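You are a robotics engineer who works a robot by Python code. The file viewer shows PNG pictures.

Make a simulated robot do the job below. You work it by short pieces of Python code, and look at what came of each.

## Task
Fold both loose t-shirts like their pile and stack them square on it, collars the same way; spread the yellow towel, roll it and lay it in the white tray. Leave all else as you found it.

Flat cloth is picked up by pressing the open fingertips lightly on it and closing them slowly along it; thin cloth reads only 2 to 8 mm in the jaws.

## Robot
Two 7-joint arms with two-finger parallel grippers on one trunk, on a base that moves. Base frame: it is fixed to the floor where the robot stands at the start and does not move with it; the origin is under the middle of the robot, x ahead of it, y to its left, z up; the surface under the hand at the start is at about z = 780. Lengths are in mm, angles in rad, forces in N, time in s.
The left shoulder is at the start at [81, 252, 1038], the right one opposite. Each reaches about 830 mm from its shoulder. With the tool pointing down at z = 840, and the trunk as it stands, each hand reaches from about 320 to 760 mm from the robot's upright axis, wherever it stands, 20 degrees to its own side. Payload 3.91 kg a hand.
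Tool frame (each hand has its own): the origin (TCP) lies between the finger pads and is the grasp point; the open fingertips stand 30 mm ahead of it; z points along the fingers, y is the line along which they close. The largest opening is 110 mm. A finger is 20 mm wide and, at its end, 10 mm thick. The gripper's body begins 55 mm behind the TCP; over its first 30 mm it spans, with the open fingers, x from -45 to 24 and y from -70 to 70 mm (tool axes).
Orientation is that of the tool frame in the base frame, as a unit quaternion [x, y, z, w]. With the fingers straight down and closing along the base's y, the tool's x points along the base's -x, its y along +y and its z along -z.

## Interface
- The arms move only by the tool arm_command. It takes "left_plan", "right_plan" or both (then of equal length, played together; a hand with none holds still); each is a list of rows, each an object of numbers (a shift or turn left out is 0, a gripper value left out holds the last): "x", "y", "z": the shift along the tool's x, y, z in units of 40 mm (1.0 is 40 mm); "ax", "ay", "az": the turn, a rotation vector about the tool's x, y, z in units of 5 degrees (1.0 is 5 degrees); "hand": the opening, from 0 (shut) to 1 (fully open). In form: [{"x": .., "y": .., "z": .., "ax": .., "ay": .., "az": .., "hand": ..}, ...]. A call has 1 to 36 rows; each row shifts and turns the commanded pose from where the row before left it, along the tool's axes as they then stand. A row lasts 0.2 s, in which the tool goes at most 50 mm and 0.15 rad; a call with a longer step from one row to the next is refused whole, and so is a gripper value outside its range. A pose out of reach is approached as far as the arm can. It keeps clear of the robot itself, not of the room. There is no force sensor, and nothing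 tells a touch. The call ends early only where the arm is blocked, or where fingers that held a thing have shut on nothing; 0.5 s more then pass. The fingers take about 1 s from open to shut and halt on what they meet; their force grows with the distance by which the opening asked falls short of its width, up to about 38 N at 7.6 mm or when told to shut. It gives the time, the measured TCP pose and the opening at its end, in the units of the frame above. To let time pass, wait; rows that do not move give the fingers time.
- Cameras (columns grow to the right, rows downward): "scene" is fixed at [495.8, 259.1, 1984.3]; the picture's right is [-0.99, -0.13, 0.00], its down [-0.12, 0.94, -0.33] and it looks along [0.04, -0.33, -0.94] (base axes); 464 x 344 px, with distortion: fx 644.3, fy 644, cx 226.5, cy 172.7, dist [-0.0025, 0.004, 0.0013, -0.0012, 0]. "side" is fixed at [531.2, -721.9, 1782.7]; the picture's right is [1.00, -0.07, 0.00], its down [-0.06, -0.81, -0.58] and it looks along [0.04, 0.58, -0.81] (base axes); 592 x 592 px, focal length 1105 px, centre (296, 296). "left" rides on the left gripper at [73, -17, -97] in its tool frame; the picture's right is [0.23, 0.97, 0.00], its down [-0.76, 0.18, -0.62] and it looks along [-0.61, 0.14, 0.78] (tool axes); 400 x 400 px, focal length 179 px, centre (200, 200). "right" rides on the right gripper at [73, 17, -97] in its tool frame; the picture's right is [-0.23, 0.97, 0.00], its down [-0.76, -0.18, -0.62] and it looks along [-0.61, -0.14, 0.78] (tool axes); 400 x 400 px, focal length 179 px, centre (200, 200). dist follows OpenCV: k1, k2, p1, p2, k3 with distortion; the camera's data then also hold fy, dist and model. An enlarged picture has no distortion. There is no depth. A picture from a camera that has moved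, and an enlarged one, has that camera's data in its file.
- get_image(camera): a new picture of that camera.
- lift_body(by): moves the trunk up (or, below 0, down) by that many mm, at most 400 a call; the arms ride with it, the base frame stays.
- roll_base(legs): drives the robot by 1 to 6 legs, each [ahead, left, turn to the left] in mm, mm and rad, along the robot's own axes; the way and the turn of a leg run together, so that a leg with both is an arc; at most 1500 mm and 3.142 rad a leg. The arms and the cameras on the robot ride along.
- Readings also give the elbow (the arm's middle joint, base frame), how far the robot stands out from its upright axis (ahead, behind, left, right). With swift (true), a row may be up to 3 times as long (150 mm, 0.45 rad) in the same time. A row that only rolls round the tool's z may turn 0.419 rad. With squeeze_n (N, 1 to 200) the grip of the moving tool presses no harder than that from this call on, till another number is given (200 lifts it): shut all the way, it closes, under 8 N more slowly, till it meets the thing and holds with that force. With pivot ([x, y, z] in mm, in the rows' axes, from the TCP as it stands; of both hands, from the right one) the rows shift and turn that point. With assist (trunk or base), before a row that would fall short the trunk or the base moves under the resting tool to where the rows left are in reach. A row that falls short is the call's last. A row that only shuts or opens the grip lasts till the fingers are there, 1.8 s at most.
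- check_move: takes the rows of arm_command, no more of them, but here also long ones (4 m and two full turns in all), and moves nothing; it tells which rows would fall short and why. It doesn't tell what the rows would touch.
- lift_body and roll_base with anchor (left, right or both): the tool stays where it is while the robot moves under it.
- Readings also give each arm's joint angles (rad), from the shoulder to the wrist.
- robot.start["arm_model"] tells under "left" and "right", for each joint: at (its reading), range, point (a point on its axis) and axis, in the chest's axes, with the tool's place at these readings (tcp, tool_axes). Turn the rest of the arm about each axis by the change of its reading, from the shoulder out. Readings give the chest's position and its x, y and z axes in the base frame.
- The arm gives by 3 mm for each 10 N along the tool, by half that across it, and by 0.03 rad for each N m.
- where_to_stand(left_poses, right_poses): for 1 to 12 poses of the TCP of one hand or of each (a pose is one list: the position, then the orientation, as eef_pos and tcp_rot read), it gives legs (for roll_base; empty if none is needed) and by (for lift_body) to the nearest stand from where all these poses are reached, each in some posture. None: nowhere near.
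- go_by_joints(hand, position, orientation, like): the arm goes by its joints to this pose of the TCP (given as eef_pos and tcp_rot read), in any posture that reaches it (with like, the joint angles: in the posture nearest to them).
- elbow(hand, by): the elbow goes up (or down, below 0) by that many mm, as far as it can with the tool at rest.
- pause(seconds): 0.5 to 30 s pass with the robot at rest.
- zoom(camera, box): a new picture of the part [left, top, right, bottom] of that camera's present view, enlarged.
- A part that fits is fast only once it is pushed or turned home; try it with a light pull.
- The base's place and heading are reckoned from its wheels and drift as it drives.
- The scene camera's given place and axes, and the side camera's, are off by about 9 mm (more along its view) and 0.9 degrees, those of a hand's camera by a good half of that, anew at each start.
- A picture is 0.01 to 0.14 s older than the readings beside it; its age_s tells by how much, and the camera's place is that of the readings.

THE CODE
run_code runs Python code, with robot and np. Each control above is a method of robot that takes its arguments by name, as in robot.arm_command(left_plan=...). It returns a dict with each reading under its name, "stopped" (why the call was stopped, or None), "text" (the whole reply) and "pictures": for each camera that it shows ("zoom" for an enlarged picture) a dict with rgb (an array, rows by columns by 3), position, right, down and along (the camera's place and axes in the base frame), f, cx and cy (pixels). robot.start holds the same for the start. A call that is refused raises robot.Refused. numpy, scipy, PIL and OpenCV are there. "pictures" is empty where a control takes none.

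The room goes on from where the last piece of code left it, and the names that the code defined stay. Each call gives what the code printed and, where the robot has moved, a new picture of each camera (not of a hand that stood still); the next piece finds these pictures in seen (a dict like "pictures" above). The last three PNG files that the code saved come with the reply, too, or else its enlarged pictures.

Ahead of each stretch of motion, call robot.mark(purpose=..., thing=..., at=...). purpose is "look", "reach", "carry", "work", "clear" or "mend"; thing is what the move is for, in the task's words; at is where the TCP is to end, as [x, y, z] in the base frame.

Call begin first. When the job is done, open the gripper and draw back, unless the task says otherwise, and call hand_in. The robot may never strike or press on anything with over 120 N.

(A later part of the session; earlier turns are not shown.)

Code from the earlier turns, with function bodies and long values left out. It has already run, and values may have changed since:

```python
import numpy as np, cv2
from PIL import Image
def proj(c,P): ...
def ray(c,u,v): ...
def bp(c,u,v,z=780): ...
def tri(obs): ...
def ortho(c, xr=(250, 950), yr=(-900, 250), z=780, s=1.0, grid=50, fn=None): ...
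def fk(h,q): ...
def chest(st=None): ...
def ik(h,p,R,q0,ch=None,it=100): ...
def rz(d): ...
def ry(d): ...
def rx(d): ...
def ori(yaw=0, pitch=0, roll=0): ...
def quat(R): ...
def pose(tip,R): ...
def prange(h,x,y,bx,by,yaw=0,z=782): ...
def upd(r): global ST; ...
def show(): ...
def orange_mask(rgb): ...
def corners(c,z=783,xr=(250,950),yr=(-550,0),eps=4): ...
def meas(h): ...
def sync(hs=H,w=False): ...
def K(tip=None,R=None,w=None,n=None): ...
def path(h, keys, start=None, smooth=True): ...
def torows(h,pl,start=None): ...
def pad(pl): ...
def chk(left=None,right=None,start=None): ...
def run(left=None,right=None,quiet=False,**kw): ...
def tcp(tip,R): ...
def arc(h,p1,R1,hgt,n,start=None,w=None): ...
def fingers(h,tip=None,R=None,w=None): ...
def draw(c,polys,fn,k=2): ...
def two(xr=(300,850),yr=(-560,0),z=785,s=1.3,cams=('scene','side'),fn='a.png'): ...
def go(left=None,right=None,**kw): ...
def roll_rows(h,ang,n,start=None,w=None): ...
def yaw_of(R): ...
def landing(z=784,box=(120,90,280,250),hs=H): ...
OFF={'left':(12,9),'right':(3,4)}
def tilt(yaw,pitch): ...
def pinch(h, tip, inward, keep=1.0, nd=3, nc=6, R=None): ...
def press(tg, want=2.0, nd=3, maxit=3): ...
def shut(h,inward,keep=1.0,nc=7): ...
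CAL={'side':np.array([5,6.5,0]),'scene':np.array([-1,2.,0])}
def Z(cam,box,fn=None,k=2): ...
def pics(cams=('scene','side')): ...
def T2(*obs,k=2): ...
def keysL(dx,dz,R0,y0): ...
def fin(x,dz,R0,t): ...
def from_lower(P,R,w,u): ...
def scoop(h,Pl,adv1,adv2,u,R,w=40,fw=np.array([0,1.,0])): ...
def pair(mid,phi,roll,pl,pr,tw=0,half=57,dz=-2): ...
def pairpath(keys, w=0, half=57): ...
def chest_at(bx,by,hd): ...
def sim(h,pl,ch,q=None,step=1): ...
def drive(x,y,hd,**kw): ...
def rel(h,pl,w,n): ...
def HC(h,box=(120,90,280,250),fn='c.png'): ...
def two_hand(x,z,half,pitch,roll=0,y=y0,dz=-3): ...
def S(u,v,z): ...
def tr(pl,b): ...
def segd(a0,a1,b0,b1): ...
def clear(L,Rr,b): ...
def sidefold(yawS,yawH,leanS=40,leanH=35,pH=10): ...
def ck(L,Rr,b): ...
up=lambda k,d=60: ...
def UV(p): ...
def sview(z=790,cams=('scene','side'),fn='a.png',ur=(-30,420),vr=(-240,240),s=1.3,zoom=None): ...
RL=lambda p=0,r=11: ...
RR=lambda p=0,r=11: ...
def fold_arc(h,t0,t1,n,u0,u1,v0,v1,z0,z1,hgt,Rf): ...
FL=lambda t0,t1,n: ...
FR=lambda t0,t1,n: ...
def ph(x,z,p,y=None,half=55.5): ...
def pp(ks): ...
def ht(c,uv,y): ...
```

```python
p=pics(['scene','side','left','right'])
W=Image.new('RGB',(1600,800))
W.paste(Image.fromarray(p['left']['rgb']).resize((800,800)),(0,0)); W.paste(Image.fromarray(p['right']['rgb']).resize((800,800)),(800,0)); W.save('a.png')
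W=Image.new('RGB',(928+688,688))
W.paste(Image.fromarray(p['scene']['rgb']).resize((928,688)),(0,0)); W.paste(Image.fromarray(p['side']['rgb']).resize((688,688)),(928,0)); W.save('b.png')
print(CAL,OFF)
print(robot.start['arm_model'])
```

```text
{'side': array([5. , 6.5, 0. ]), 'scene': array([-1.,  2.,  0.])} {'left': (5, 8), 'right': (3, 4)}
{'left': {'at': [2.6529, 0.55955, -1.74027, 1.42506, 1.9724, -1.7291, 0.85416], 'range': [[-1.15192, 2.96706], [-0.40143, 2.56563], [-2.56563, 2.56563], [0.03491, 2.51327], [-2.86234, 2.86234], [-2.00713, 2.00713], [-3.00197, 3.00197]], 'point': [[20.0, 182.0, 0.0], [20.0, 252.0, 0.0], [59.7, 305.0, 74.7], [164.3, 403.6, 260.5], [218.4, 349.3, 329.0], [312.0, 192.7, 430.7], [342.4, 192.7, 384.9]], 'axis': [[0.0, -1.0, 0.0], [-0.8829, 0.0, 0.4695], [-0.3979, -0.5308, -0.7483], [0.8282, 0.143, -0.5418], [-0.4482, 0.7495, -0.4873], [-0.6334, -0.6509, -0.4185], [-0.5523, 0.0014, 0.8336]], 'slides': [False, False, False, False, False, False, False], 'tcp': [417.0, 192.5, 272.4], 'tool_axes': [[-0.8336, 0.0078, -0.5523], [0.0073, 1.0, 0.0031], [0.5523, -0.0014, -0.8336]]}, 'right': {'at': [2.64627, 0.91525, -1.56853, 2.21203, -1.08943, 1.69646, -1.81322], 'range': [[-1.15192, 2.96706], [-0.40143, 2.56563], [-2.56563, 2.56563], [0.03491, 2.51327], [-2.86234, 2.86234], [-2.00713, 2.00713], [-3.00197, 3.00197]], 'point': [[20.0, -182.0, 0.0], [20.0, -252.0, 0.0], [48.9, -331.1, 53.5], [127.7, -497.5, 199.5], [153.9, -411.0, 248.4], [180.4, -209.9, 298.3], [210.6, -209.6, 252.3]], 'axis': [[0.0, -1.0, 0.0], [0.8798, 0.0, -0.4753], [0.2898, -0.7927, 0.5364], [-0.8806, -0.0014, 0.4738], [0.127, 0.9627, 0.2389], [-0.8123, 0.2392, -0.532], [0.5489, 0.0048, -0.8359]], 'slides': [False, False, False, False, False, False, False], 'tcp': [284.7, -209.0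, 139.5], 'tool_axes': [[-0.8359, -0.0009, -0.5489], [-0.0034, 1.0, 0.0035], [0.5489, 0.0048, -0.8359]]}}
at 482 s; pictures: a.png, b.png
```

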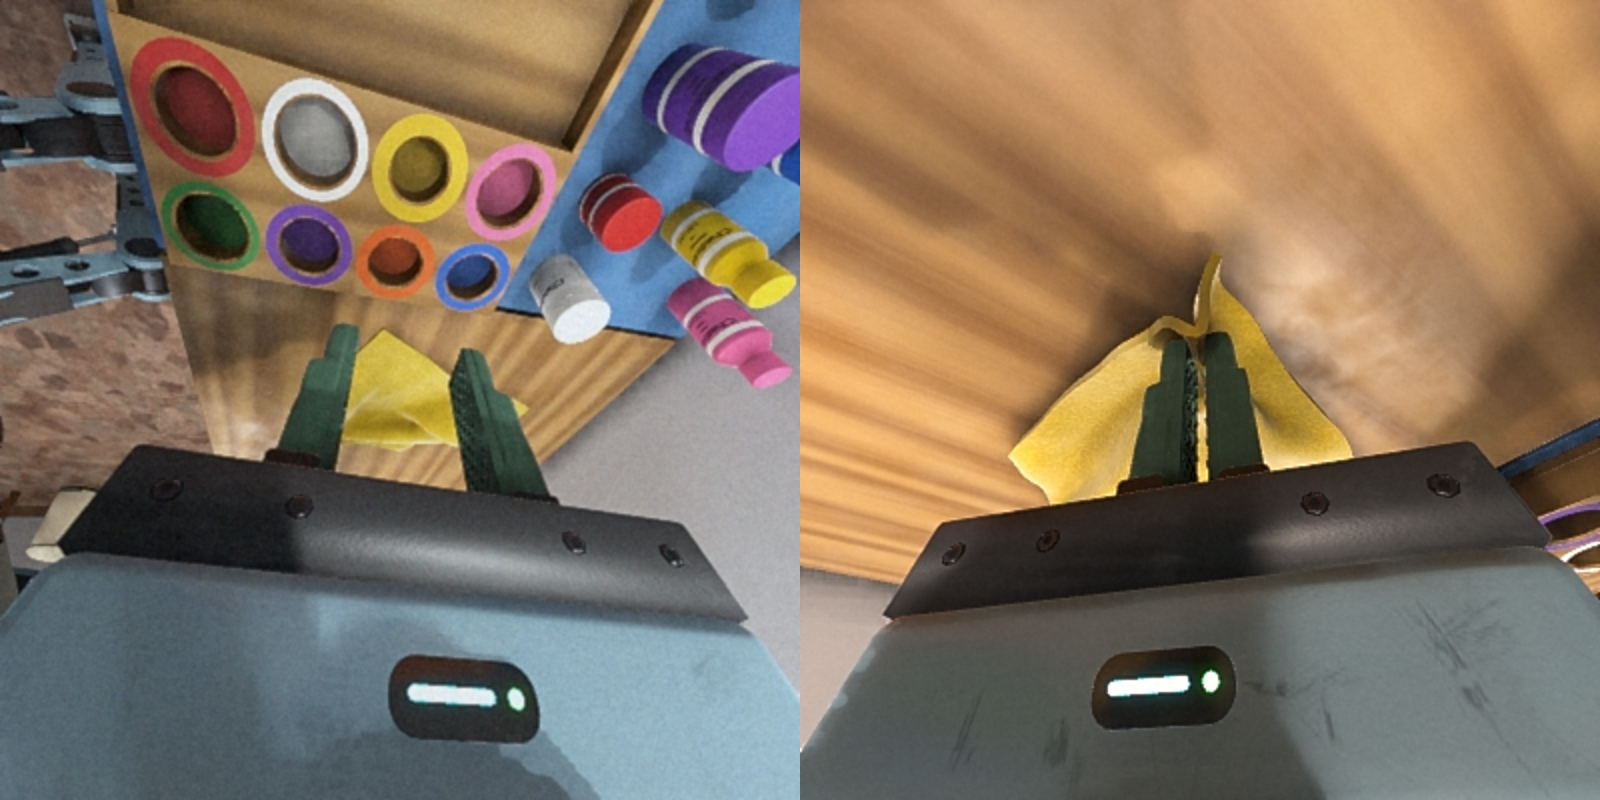

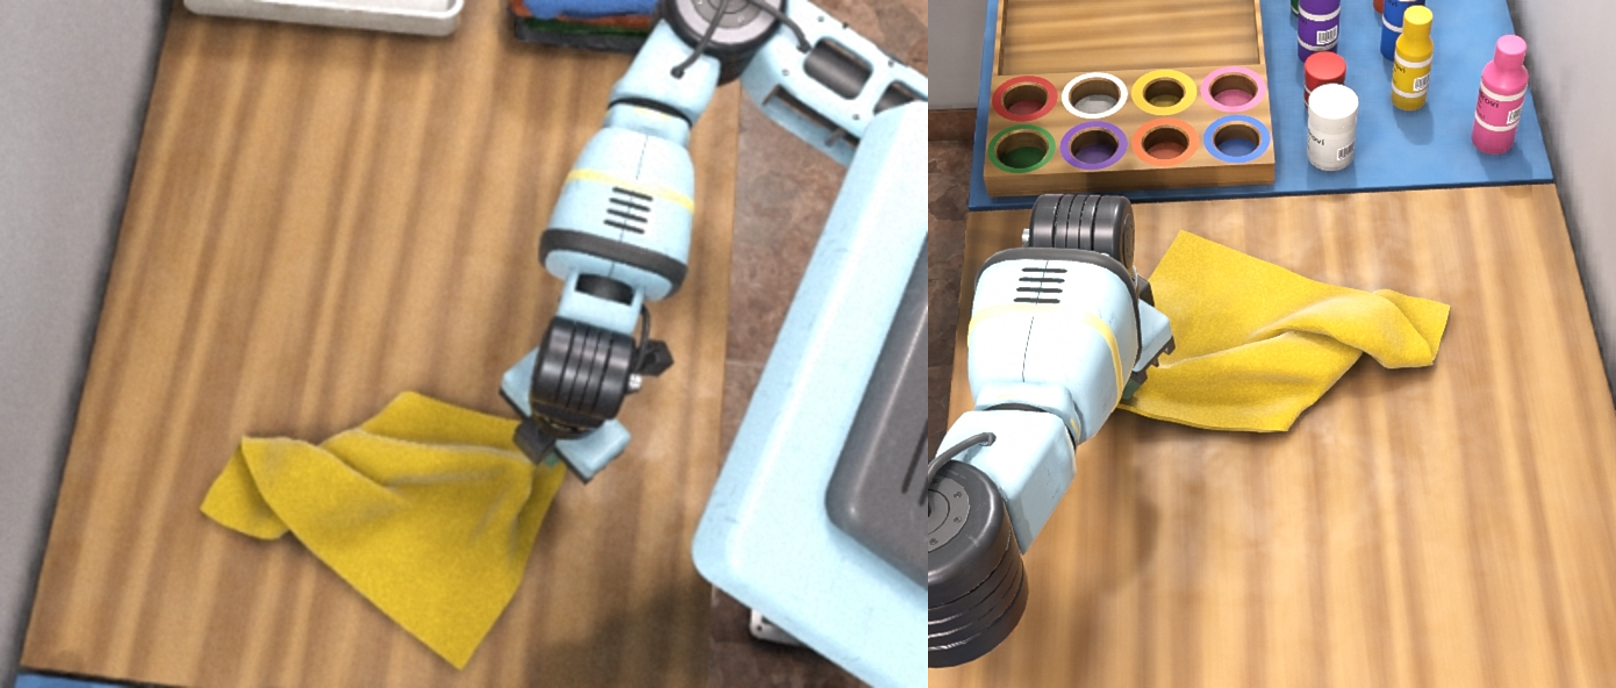

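```python
C2=np.array([503,153.]); e2=np.array([-0.5,-0.866]); n2=np.array([0.866,-0.5])
P2=C2+23*e2+30*n2; R2=rz(-30)@rx(-5)@ori(-90,0)
robot.mark(purpose='reach',thing='yellow towel',at=[float(P2[0]),float(P2[1]),812])
L=path('left',[K([505,175,905],R2,42,n=6),K([P2[0],P2[1]+2,812],R2,42,n=5)])
go(L)
c=HC('left'); draw(c,[(f,'cyan') for f in fingers('left')]+[(f,'red') for f in fingers('left',[P2[0],P2[1],785])],'a.png')
two((380,700),(-120,220),785,2.2,fn='b.png')
```

```text
left tip [517.5 119.8 812.2] err [ 0.  -0.3  0.2] rot err 0.3 w 41.1 q [ 2.18  0.44 -1.62  1.65  1.66 -1.47 -0.89]
t 485.1 chest [61.1, 45.8, 1049.0]
at 488 s; pictures: scene, left, side, c.png, a.png, b.png
```

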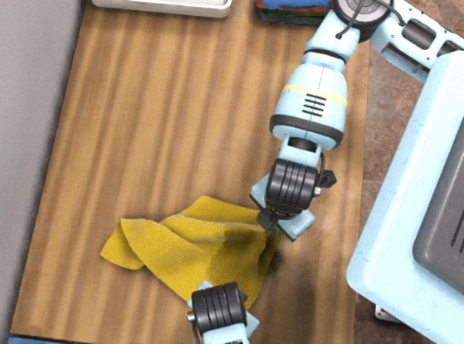

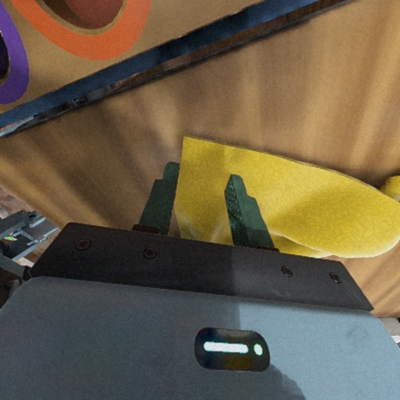

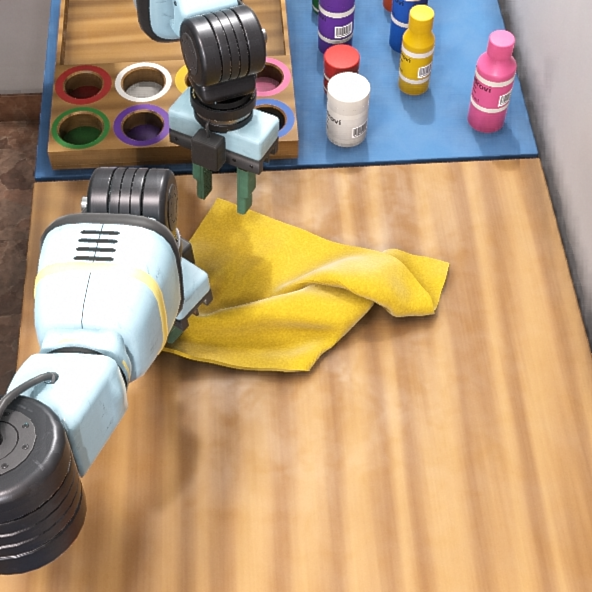

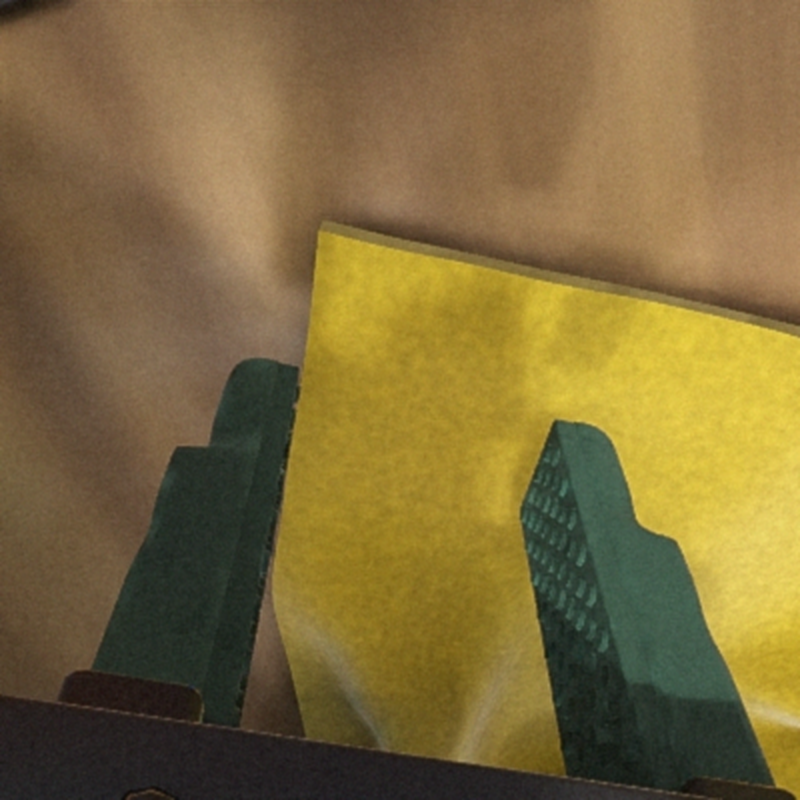

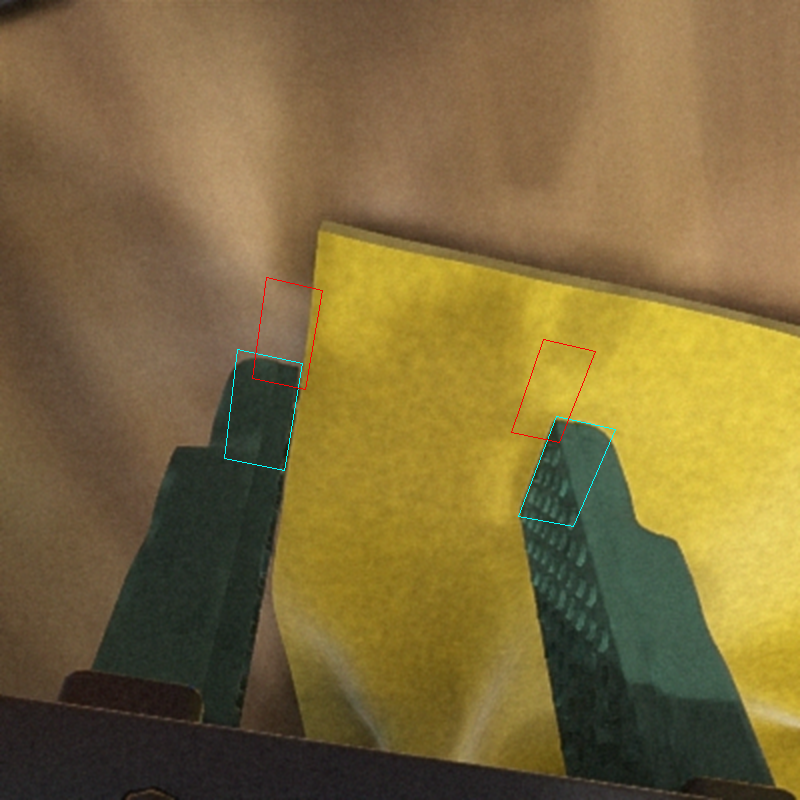

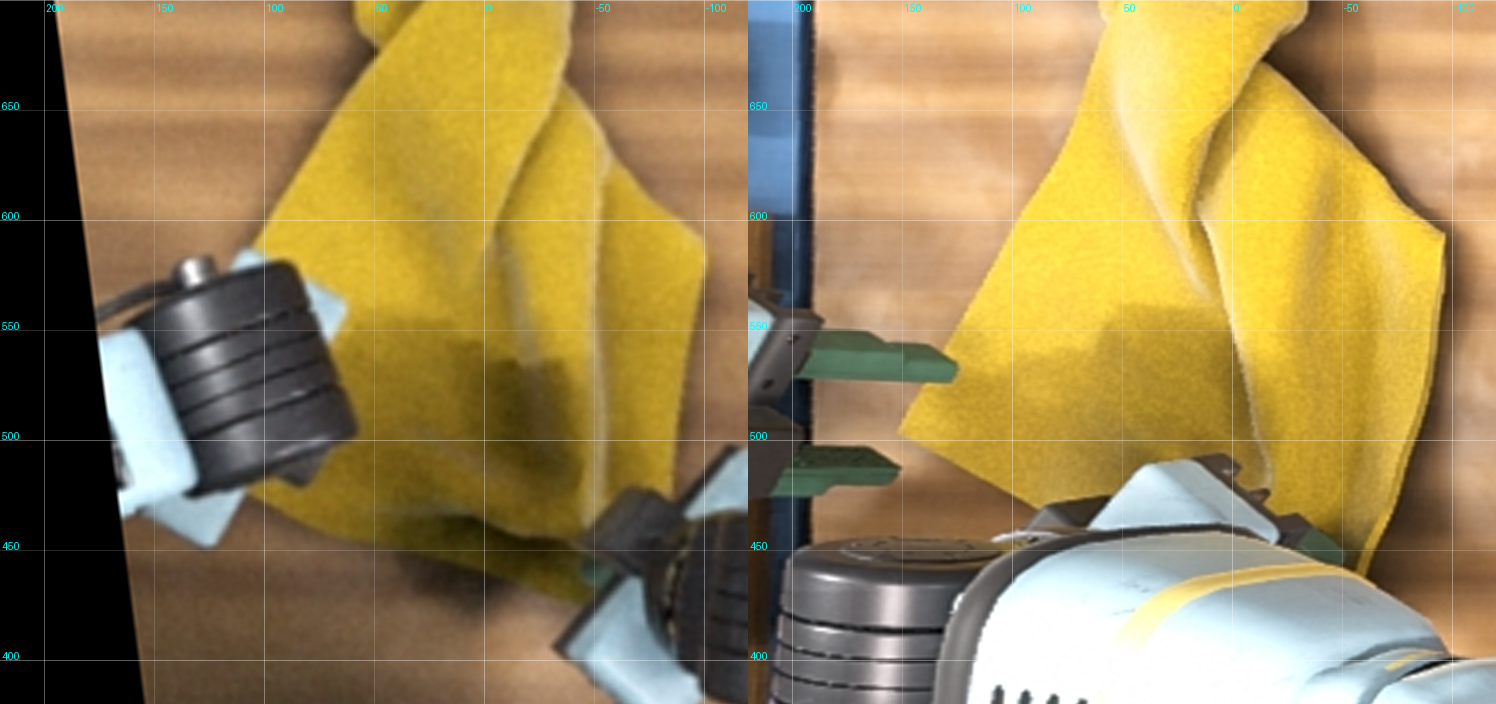

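```python
P2b=P2+7*n2
robot.mark(purpose='reach',thing='yellow towel',at=[float(P2b[0]),float(P2b[1]),783])
press({'left':[P2b[0],P2b[1],782.5]},want=2.0,nd=3)
run(shut('left',n2,keep=0.8))
c=HC('left',(100,70,300,270))
```

```text
held back {'left': np.float64(1.6)} {'left': np.float64(784.1)}
left tip [536.2 107.2 784.2] err [-0.5  0.2  1.7] rot err 0.3 w 5.5 q [ 2.13  0.37 -1.63  1.54  1.62 -1.44 -0.93]
t 490.8 chest [60.7, 45.8, 1049.1]
at 491 s; pictures: scene, left, side, c.png
```

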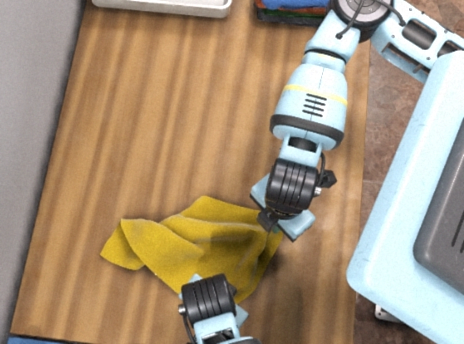

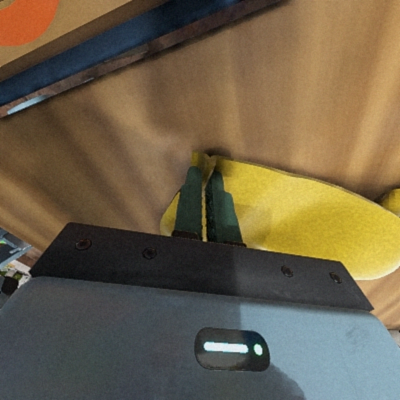

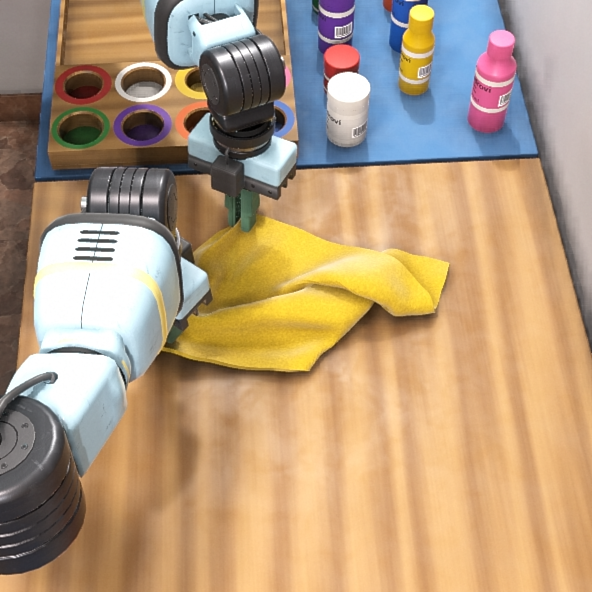

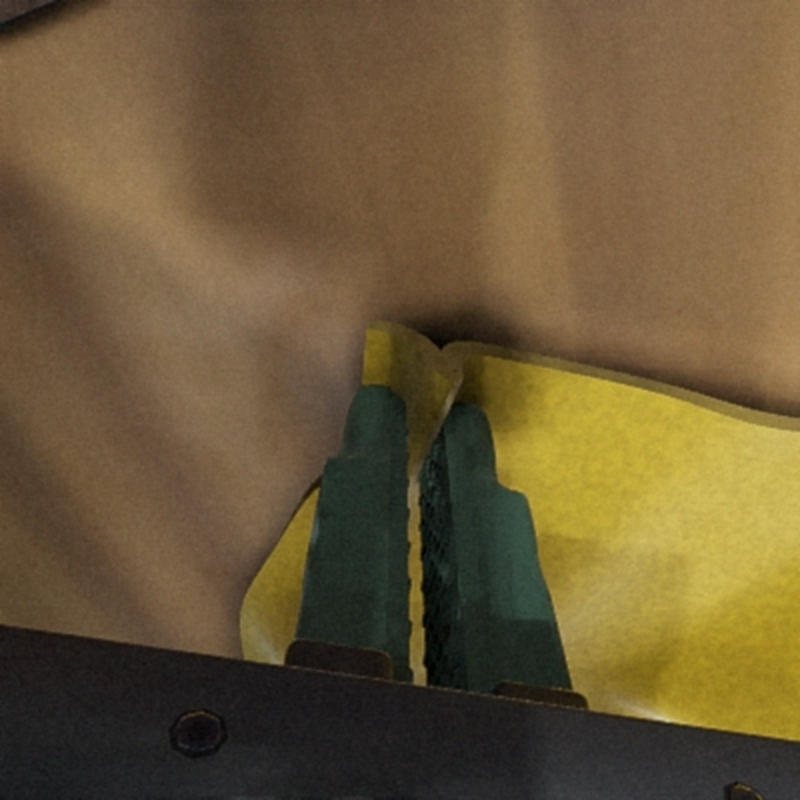

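```python
YC=0
def tw(x,z,half,pitch,roll=8,yr=50,y=None):
    y=YC if y is None else y
    return (np.array([x,y+half,z]),rx(-roll)@tilt(-90,pitch)),(np.array([x,y-half,z-4]),rx(roll)@tilt(yr,pitch))
def twpath(keys,st=(None,None)):
    Lk=[];Rk=[]
    for (x,z,half,pitch,n,*o) in keys:
        l,r=tw(x,z,half,pitch,*o); Lk.append(K(l[0],l[1],None,n)); Rk.append(K(r[0],r[1],None,n))
    return path('left',Lk,start=st[0]),path('right',Rk,start=st[1])
for yr in (50,35,20):
    L,Rr=twpath([(560,900,90,12,6,8,yr),(650,1060,92,32,7,8,yr),(730,1190,94,48,7,8,yr)])
    chk(L,Rr)
```

```text
check: right hand would fall short: row 15, 16, 17, 18, 19, 20 (row 15: joint 7 at its end (1 is at the shoulder); short by 6.0 mm and 0.017 rad; another posture of the arm reaches the last pose; with assist the robot looks for a place from which the rows are in reach)
check: every row is in reach
check: every row is in reach
at 491 s; pictures: scene, side
```

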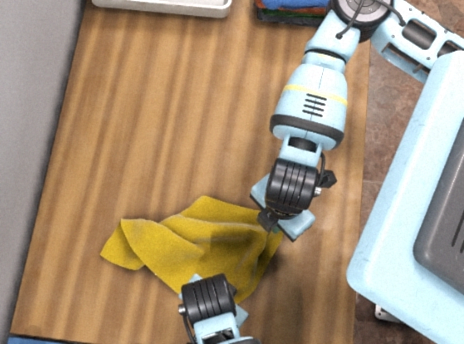

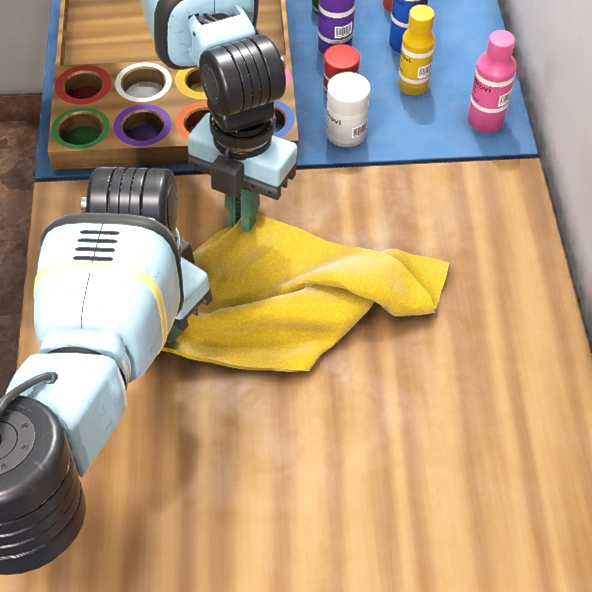

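```python
robot.mark(purpose='work',thing='yellow towel',at=[760,94,1190])
L,Rr=twpath([(560,900,88,12,6,8,50),(660,1060,90,32,7,8,42),(760,1190,92,48,8,8,35)])
go(L,Rr)
p=pics(['scene','side','left','right'])
```

```text
left tip [ 759.8   92.2 1190.2] err [-0.2  0.2  0.2] rot err 0.3 w 5.5 q [ 2.64  0.   -1.46  0.64  1.35 -1.29 -0.84]
right tip [ 759.5  -93.1 1185.9] err [-0.5 -1.1 -0.1] rot err 0.4 w 5.9 q [ 2.7   0.28 -1.63  0.91 -1.65  1.23 -3.01]
t 495.5 chest [61.1, 45.8, 1048.8]
at 498 s; pictures: scene, right, left, side
```

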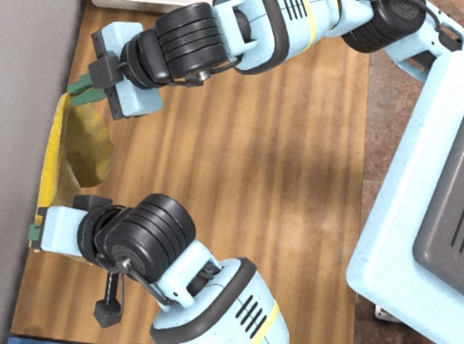

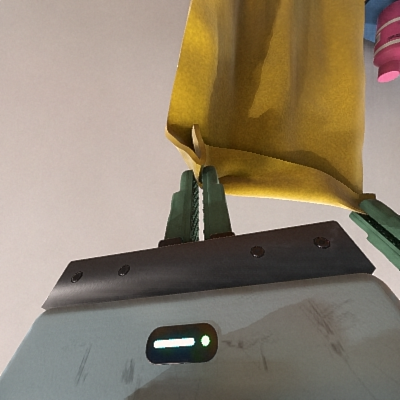

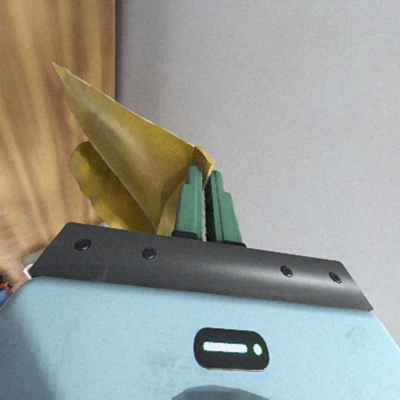

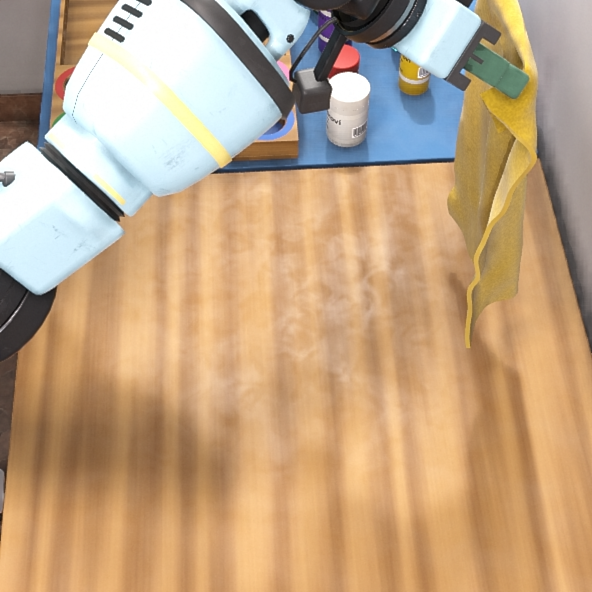

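```python
cs=Z('side',(300,0,592,400),'a.png'); cc=Z('scene',(0,60,200,280),'b.png'); cr=Z('right',(130,0,400,270),'c.png'); print(cs['rgb'].shape,cc['rgb'].shape)
```

```text
(592, 592, 3) (348, 464, 3)
at 499 s; pictures: a.png, b.png, c.png
```

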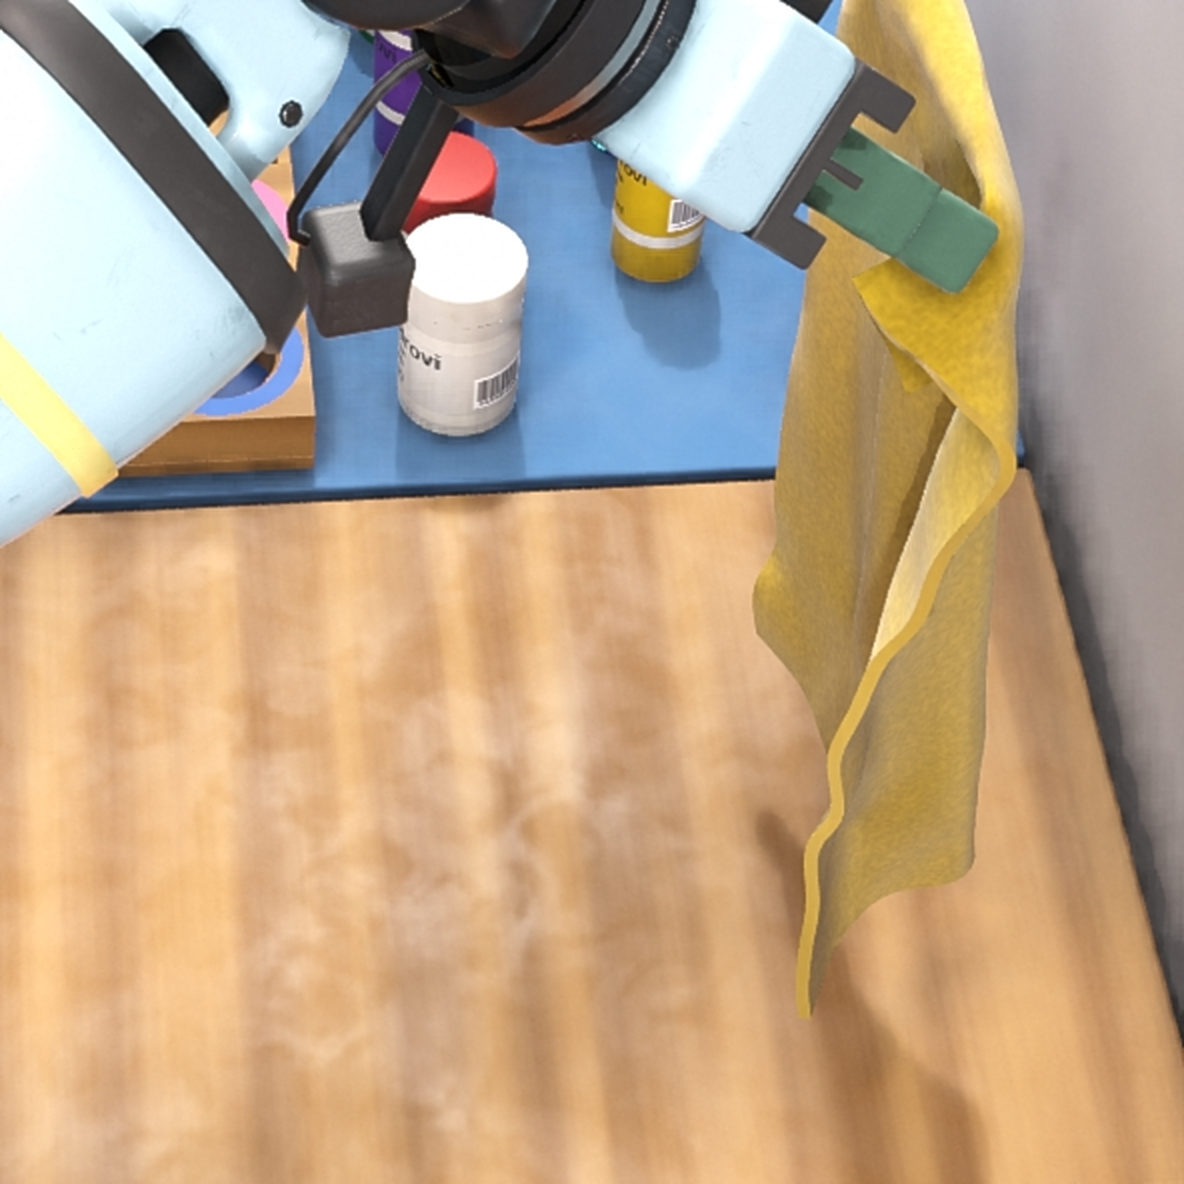

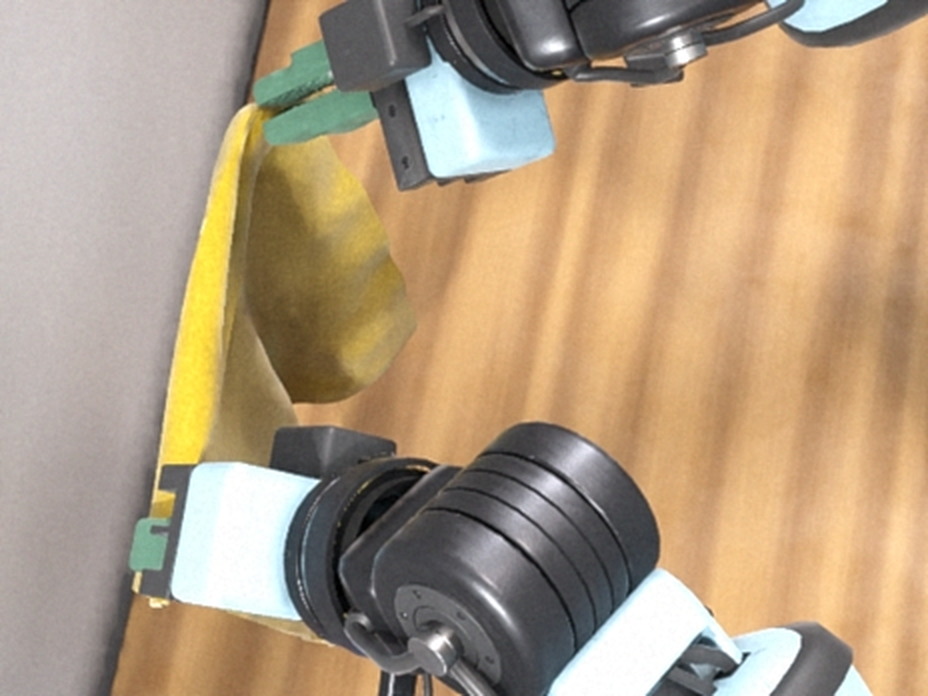

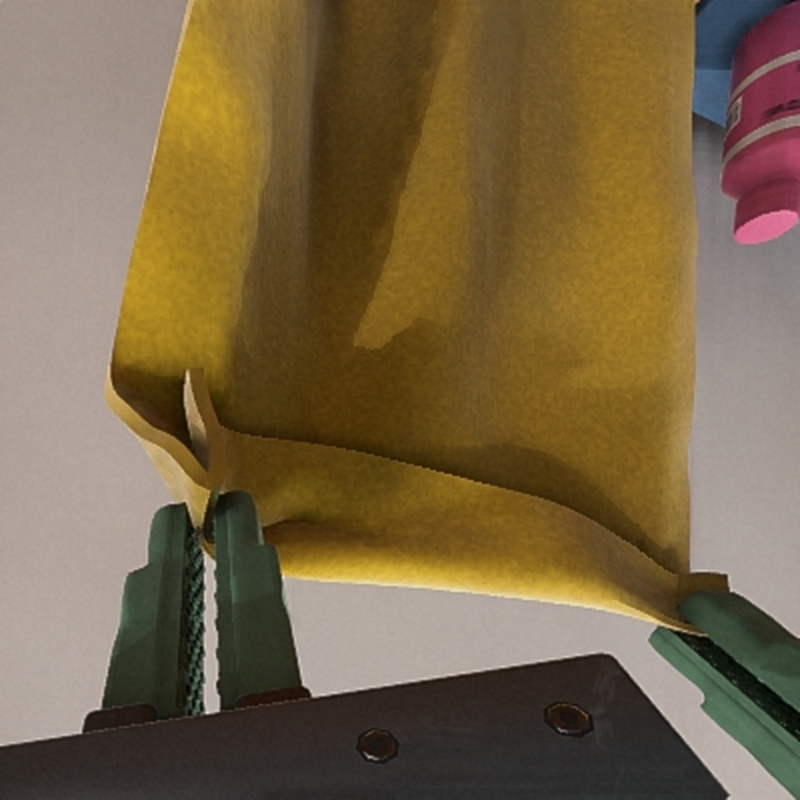

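```python
def on_y(c,u,v,y,k=2):
    d=ray(c,u/k,v/k); return np.round(c['position']+d*(y-c['position'][1])/d[1])
for y in (-100,-115,-130): print(y,on_y(cs,805,1015,y),on_y(cs,1000,480,y),on_y(cs,857,280,y))
print(T2((cs,(757,610)),(cc,(415,322))))
print('C1',T2((cs,(857,280)),(cr,(195,372))))
print('bend',T2((cs,(1005,470)),(cr,(112,385))))
pl_=pics(['left'])['left']
d=ray(pl_,54+2.5,62+4); 
for y in (100,115,130): print(y,np.round(pl_['position']+d*(y-pl_['position'][1])/d[1]))
print('C2',np.round(meas('left')[0]))
cl=Z('left',(0,20,260,280),'a.png')
```

```text
-100 [ 754. -100.  827.] [ 775. -100. 1099.] [ 723. -100. 1180.]
-115 [ 748. -115.  850.] [ 769. -115. 1116.] [ 719. -115. 1195.]
-130 [ 743. -130.  874.] [ 764. -130. 1133.] [ 714. -130. 1209.]
(array([ 716.,  -71., 1013.]), np.float64(3.6))
C1 (array([ 722., -103., 1171.]), np.float64(8.4))
bend (array([ 765., -129., 1147.]), np.float64(8.1))
100 [ 728.  100. 1001.]
115 [ 714.  115. 1051.]
130 [ 699.  130. 1100.]
C2 [ 760.   92. 1190.]
at 499 s; pictures: a.png
```

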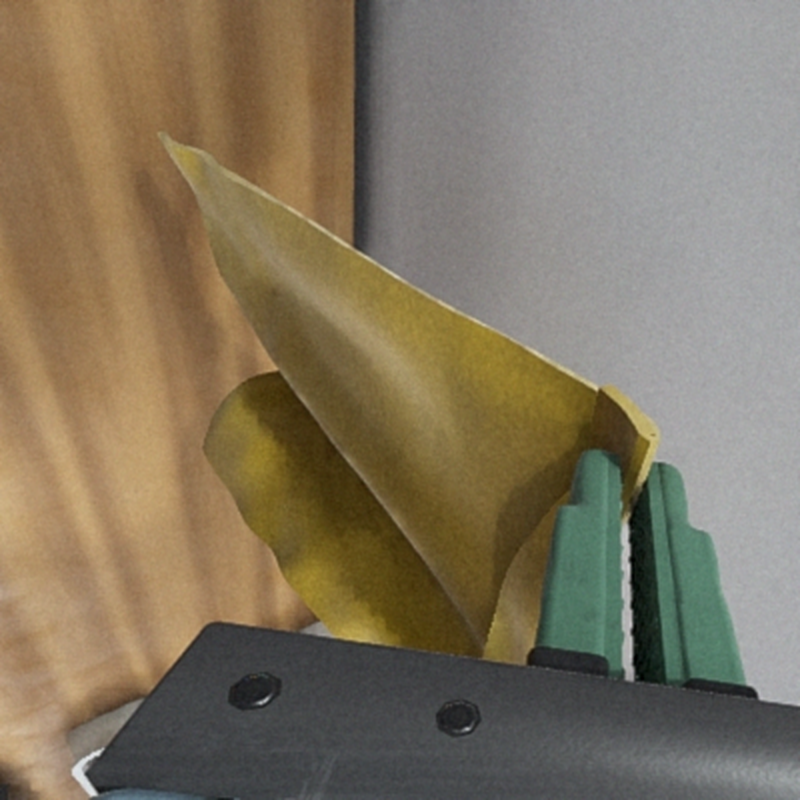

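```python
for y in (-40,-10,20,50): print(y,on_y(cs,757,610,y),on_y(cs,970,870,y))
L,Rr=twpath([(760,1190,98,48,2,8,33)])
go(L,Rr)
cs=Z('side',(300,0,592,400),'a.png'); cl=Z('left',(0,20,260,280),'b.png'); cr=Z('right',(130,0,400,270),'c.png')
```

```text
-40 [729. -40. 976.] [824. -40. 824.]
-10 [738. -10. 941.] [837. -10. 782.]
20 [746.  20. 905.] [849.  20. 739.]
50 [755.  50. 869.] [862.  50. 696.]
left tip [ 760.1   96.6 1189.5] err [ 0.1 -1.4 -0.5] rot err 0.1 w 5.5 q [ 2.64  0.02 -1.46  0.66  1.34 -1.29 -0.83]
right tip [ 759.8  -97.8 1186.3] err [-0.2  0.2  0.3] rot err 0.3 w 6.3 q [ 2.7   0.3  -1.62  0.92 -1.64  1.22 -2.99]
t 499.9 chest [61.1, 45.9, 1048.9]
at 503 s; pictures: scene, right, left, side, a.png, b.png, c.png
```

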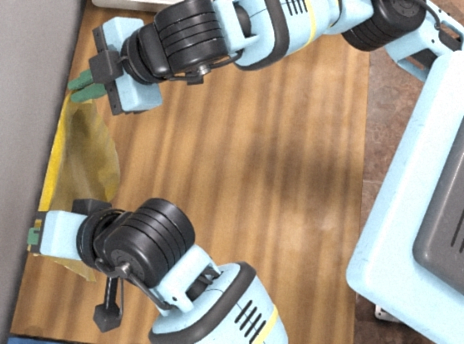

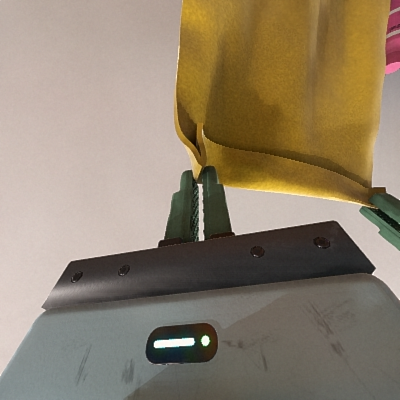

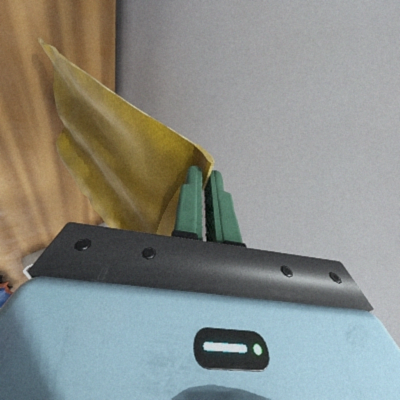

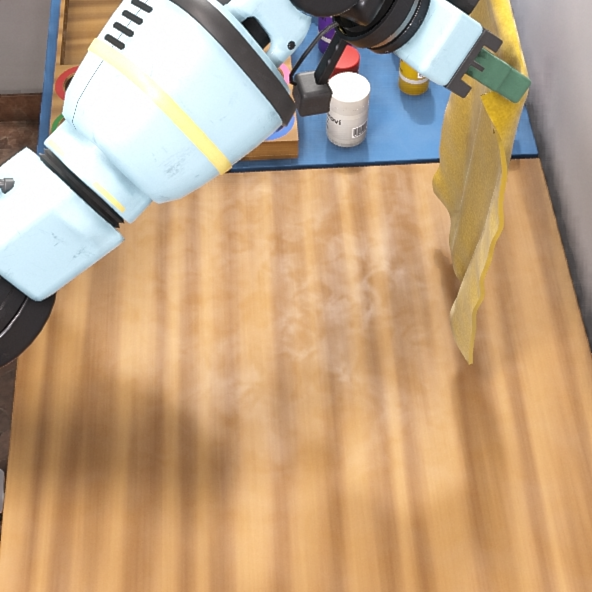

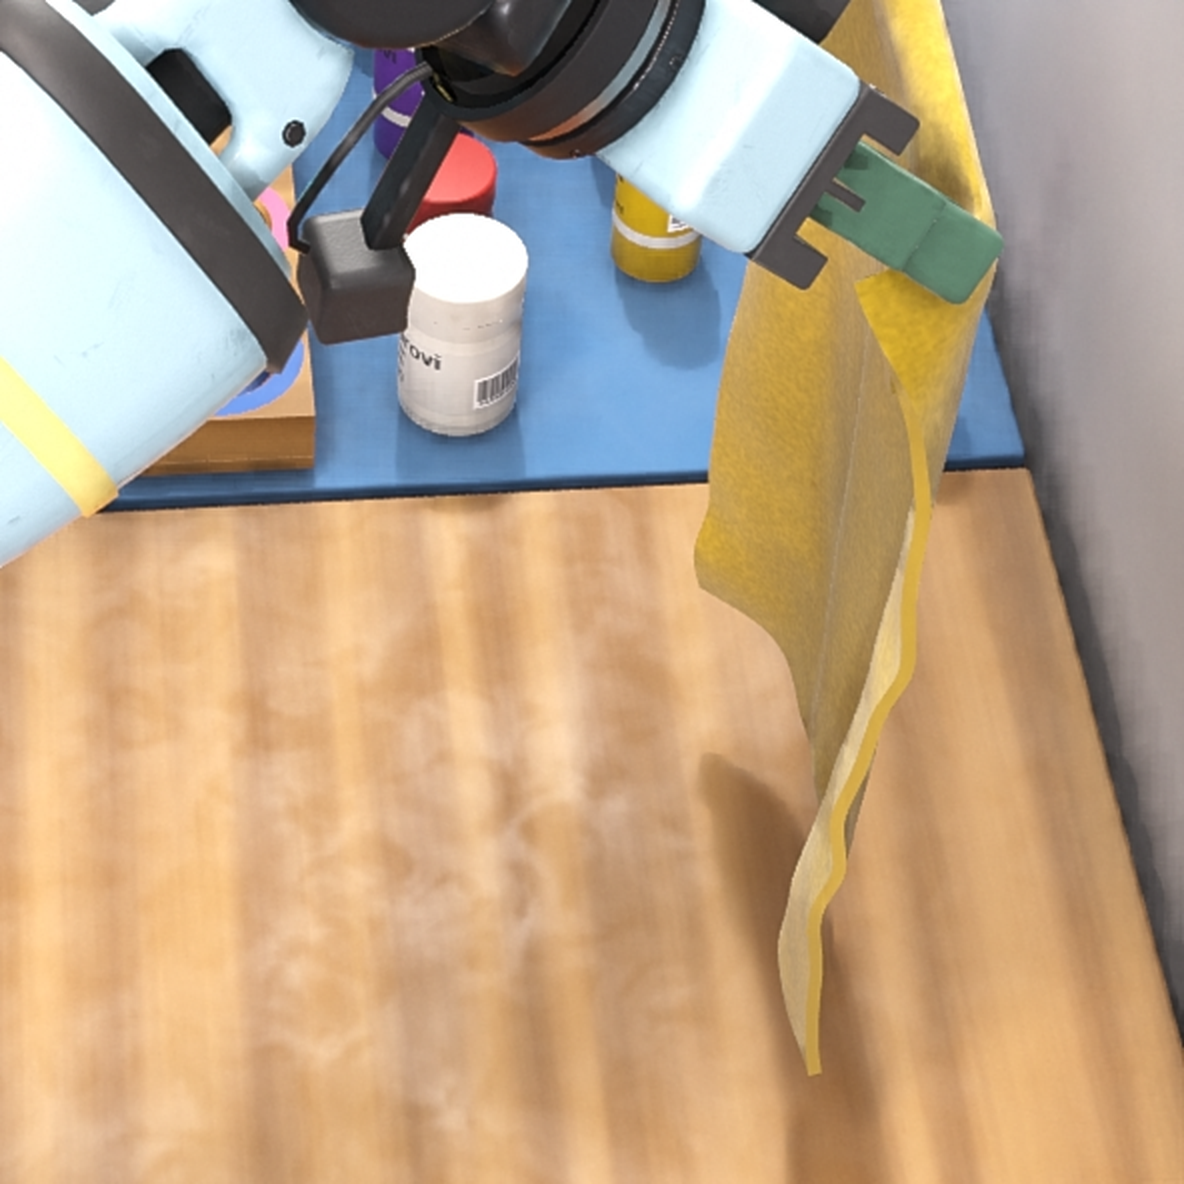

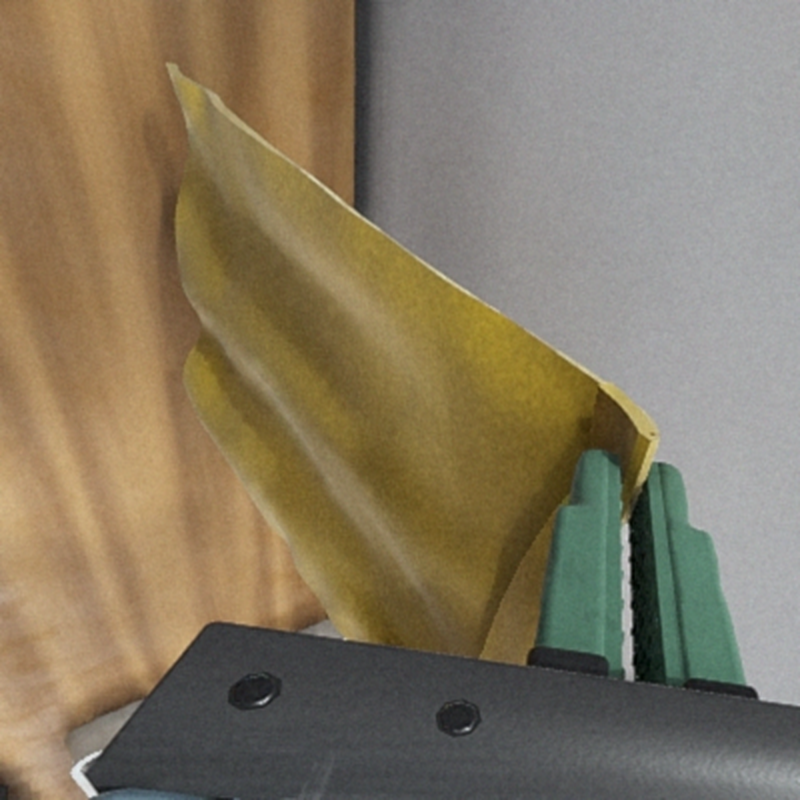

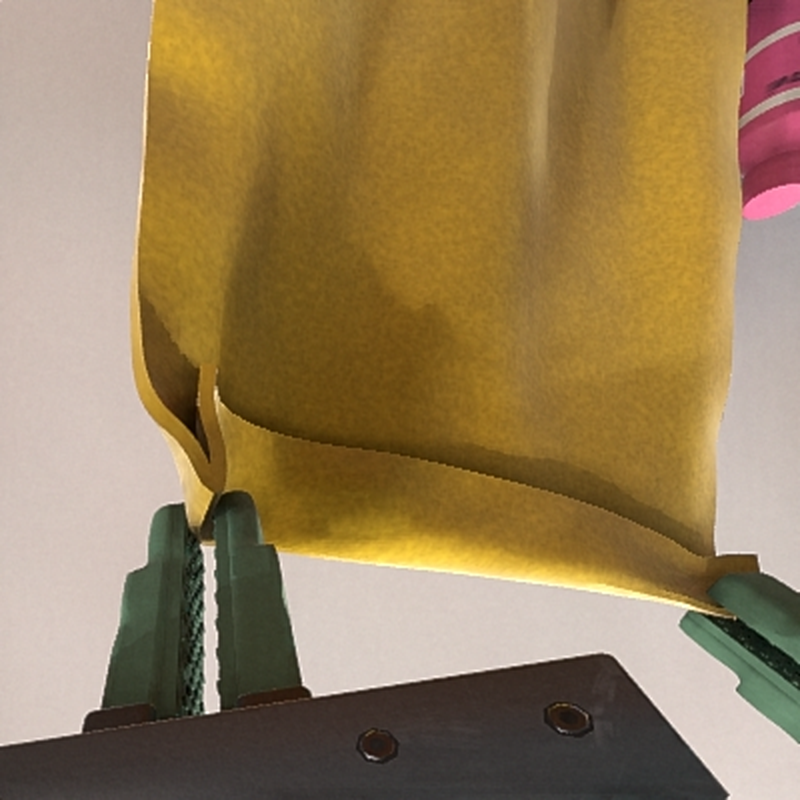

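```python
keys=[(785,1180,96.5,50,3,8,31),(752,1140,96.5,48,3,8,33),(690,1080,96.5,44,3,8,36),(595,995,96.5,36,4,8,40),(495,908,96.5,22,4,8,46),(420,853,96.5,4,4,8,50),(378,830,96.5,-18,4,8,52)]
L,Rr=twpath(keys)
chk(L,Rr)
robot.mark(purpose='work',thing='yellow towel',at=[378,96,830])
go(L,Rr)
two((280,850),(-230,220),783,1.6)
```

```text
check: every row is in reach
left tip [377.9  95.4 829.9] err [-0.1 -1.1 -0.1] rot err 0.3 w 5.2 q [ 2.17  0.48 -1.58  1.96  1.91 -1.46 -0.14]
right tip [377.5 -96.  825.7] err [-0.5  0.5 -0.3] rot err 0.2 w 3.3 q [ 2.4   0.74 -1.86  2.08 -1.13  1.34 -2.83]
t 511.2 chest [61.3, 46.0, 1048.0]
at 511 s; pictures: scene, right, left, side, a.png
```

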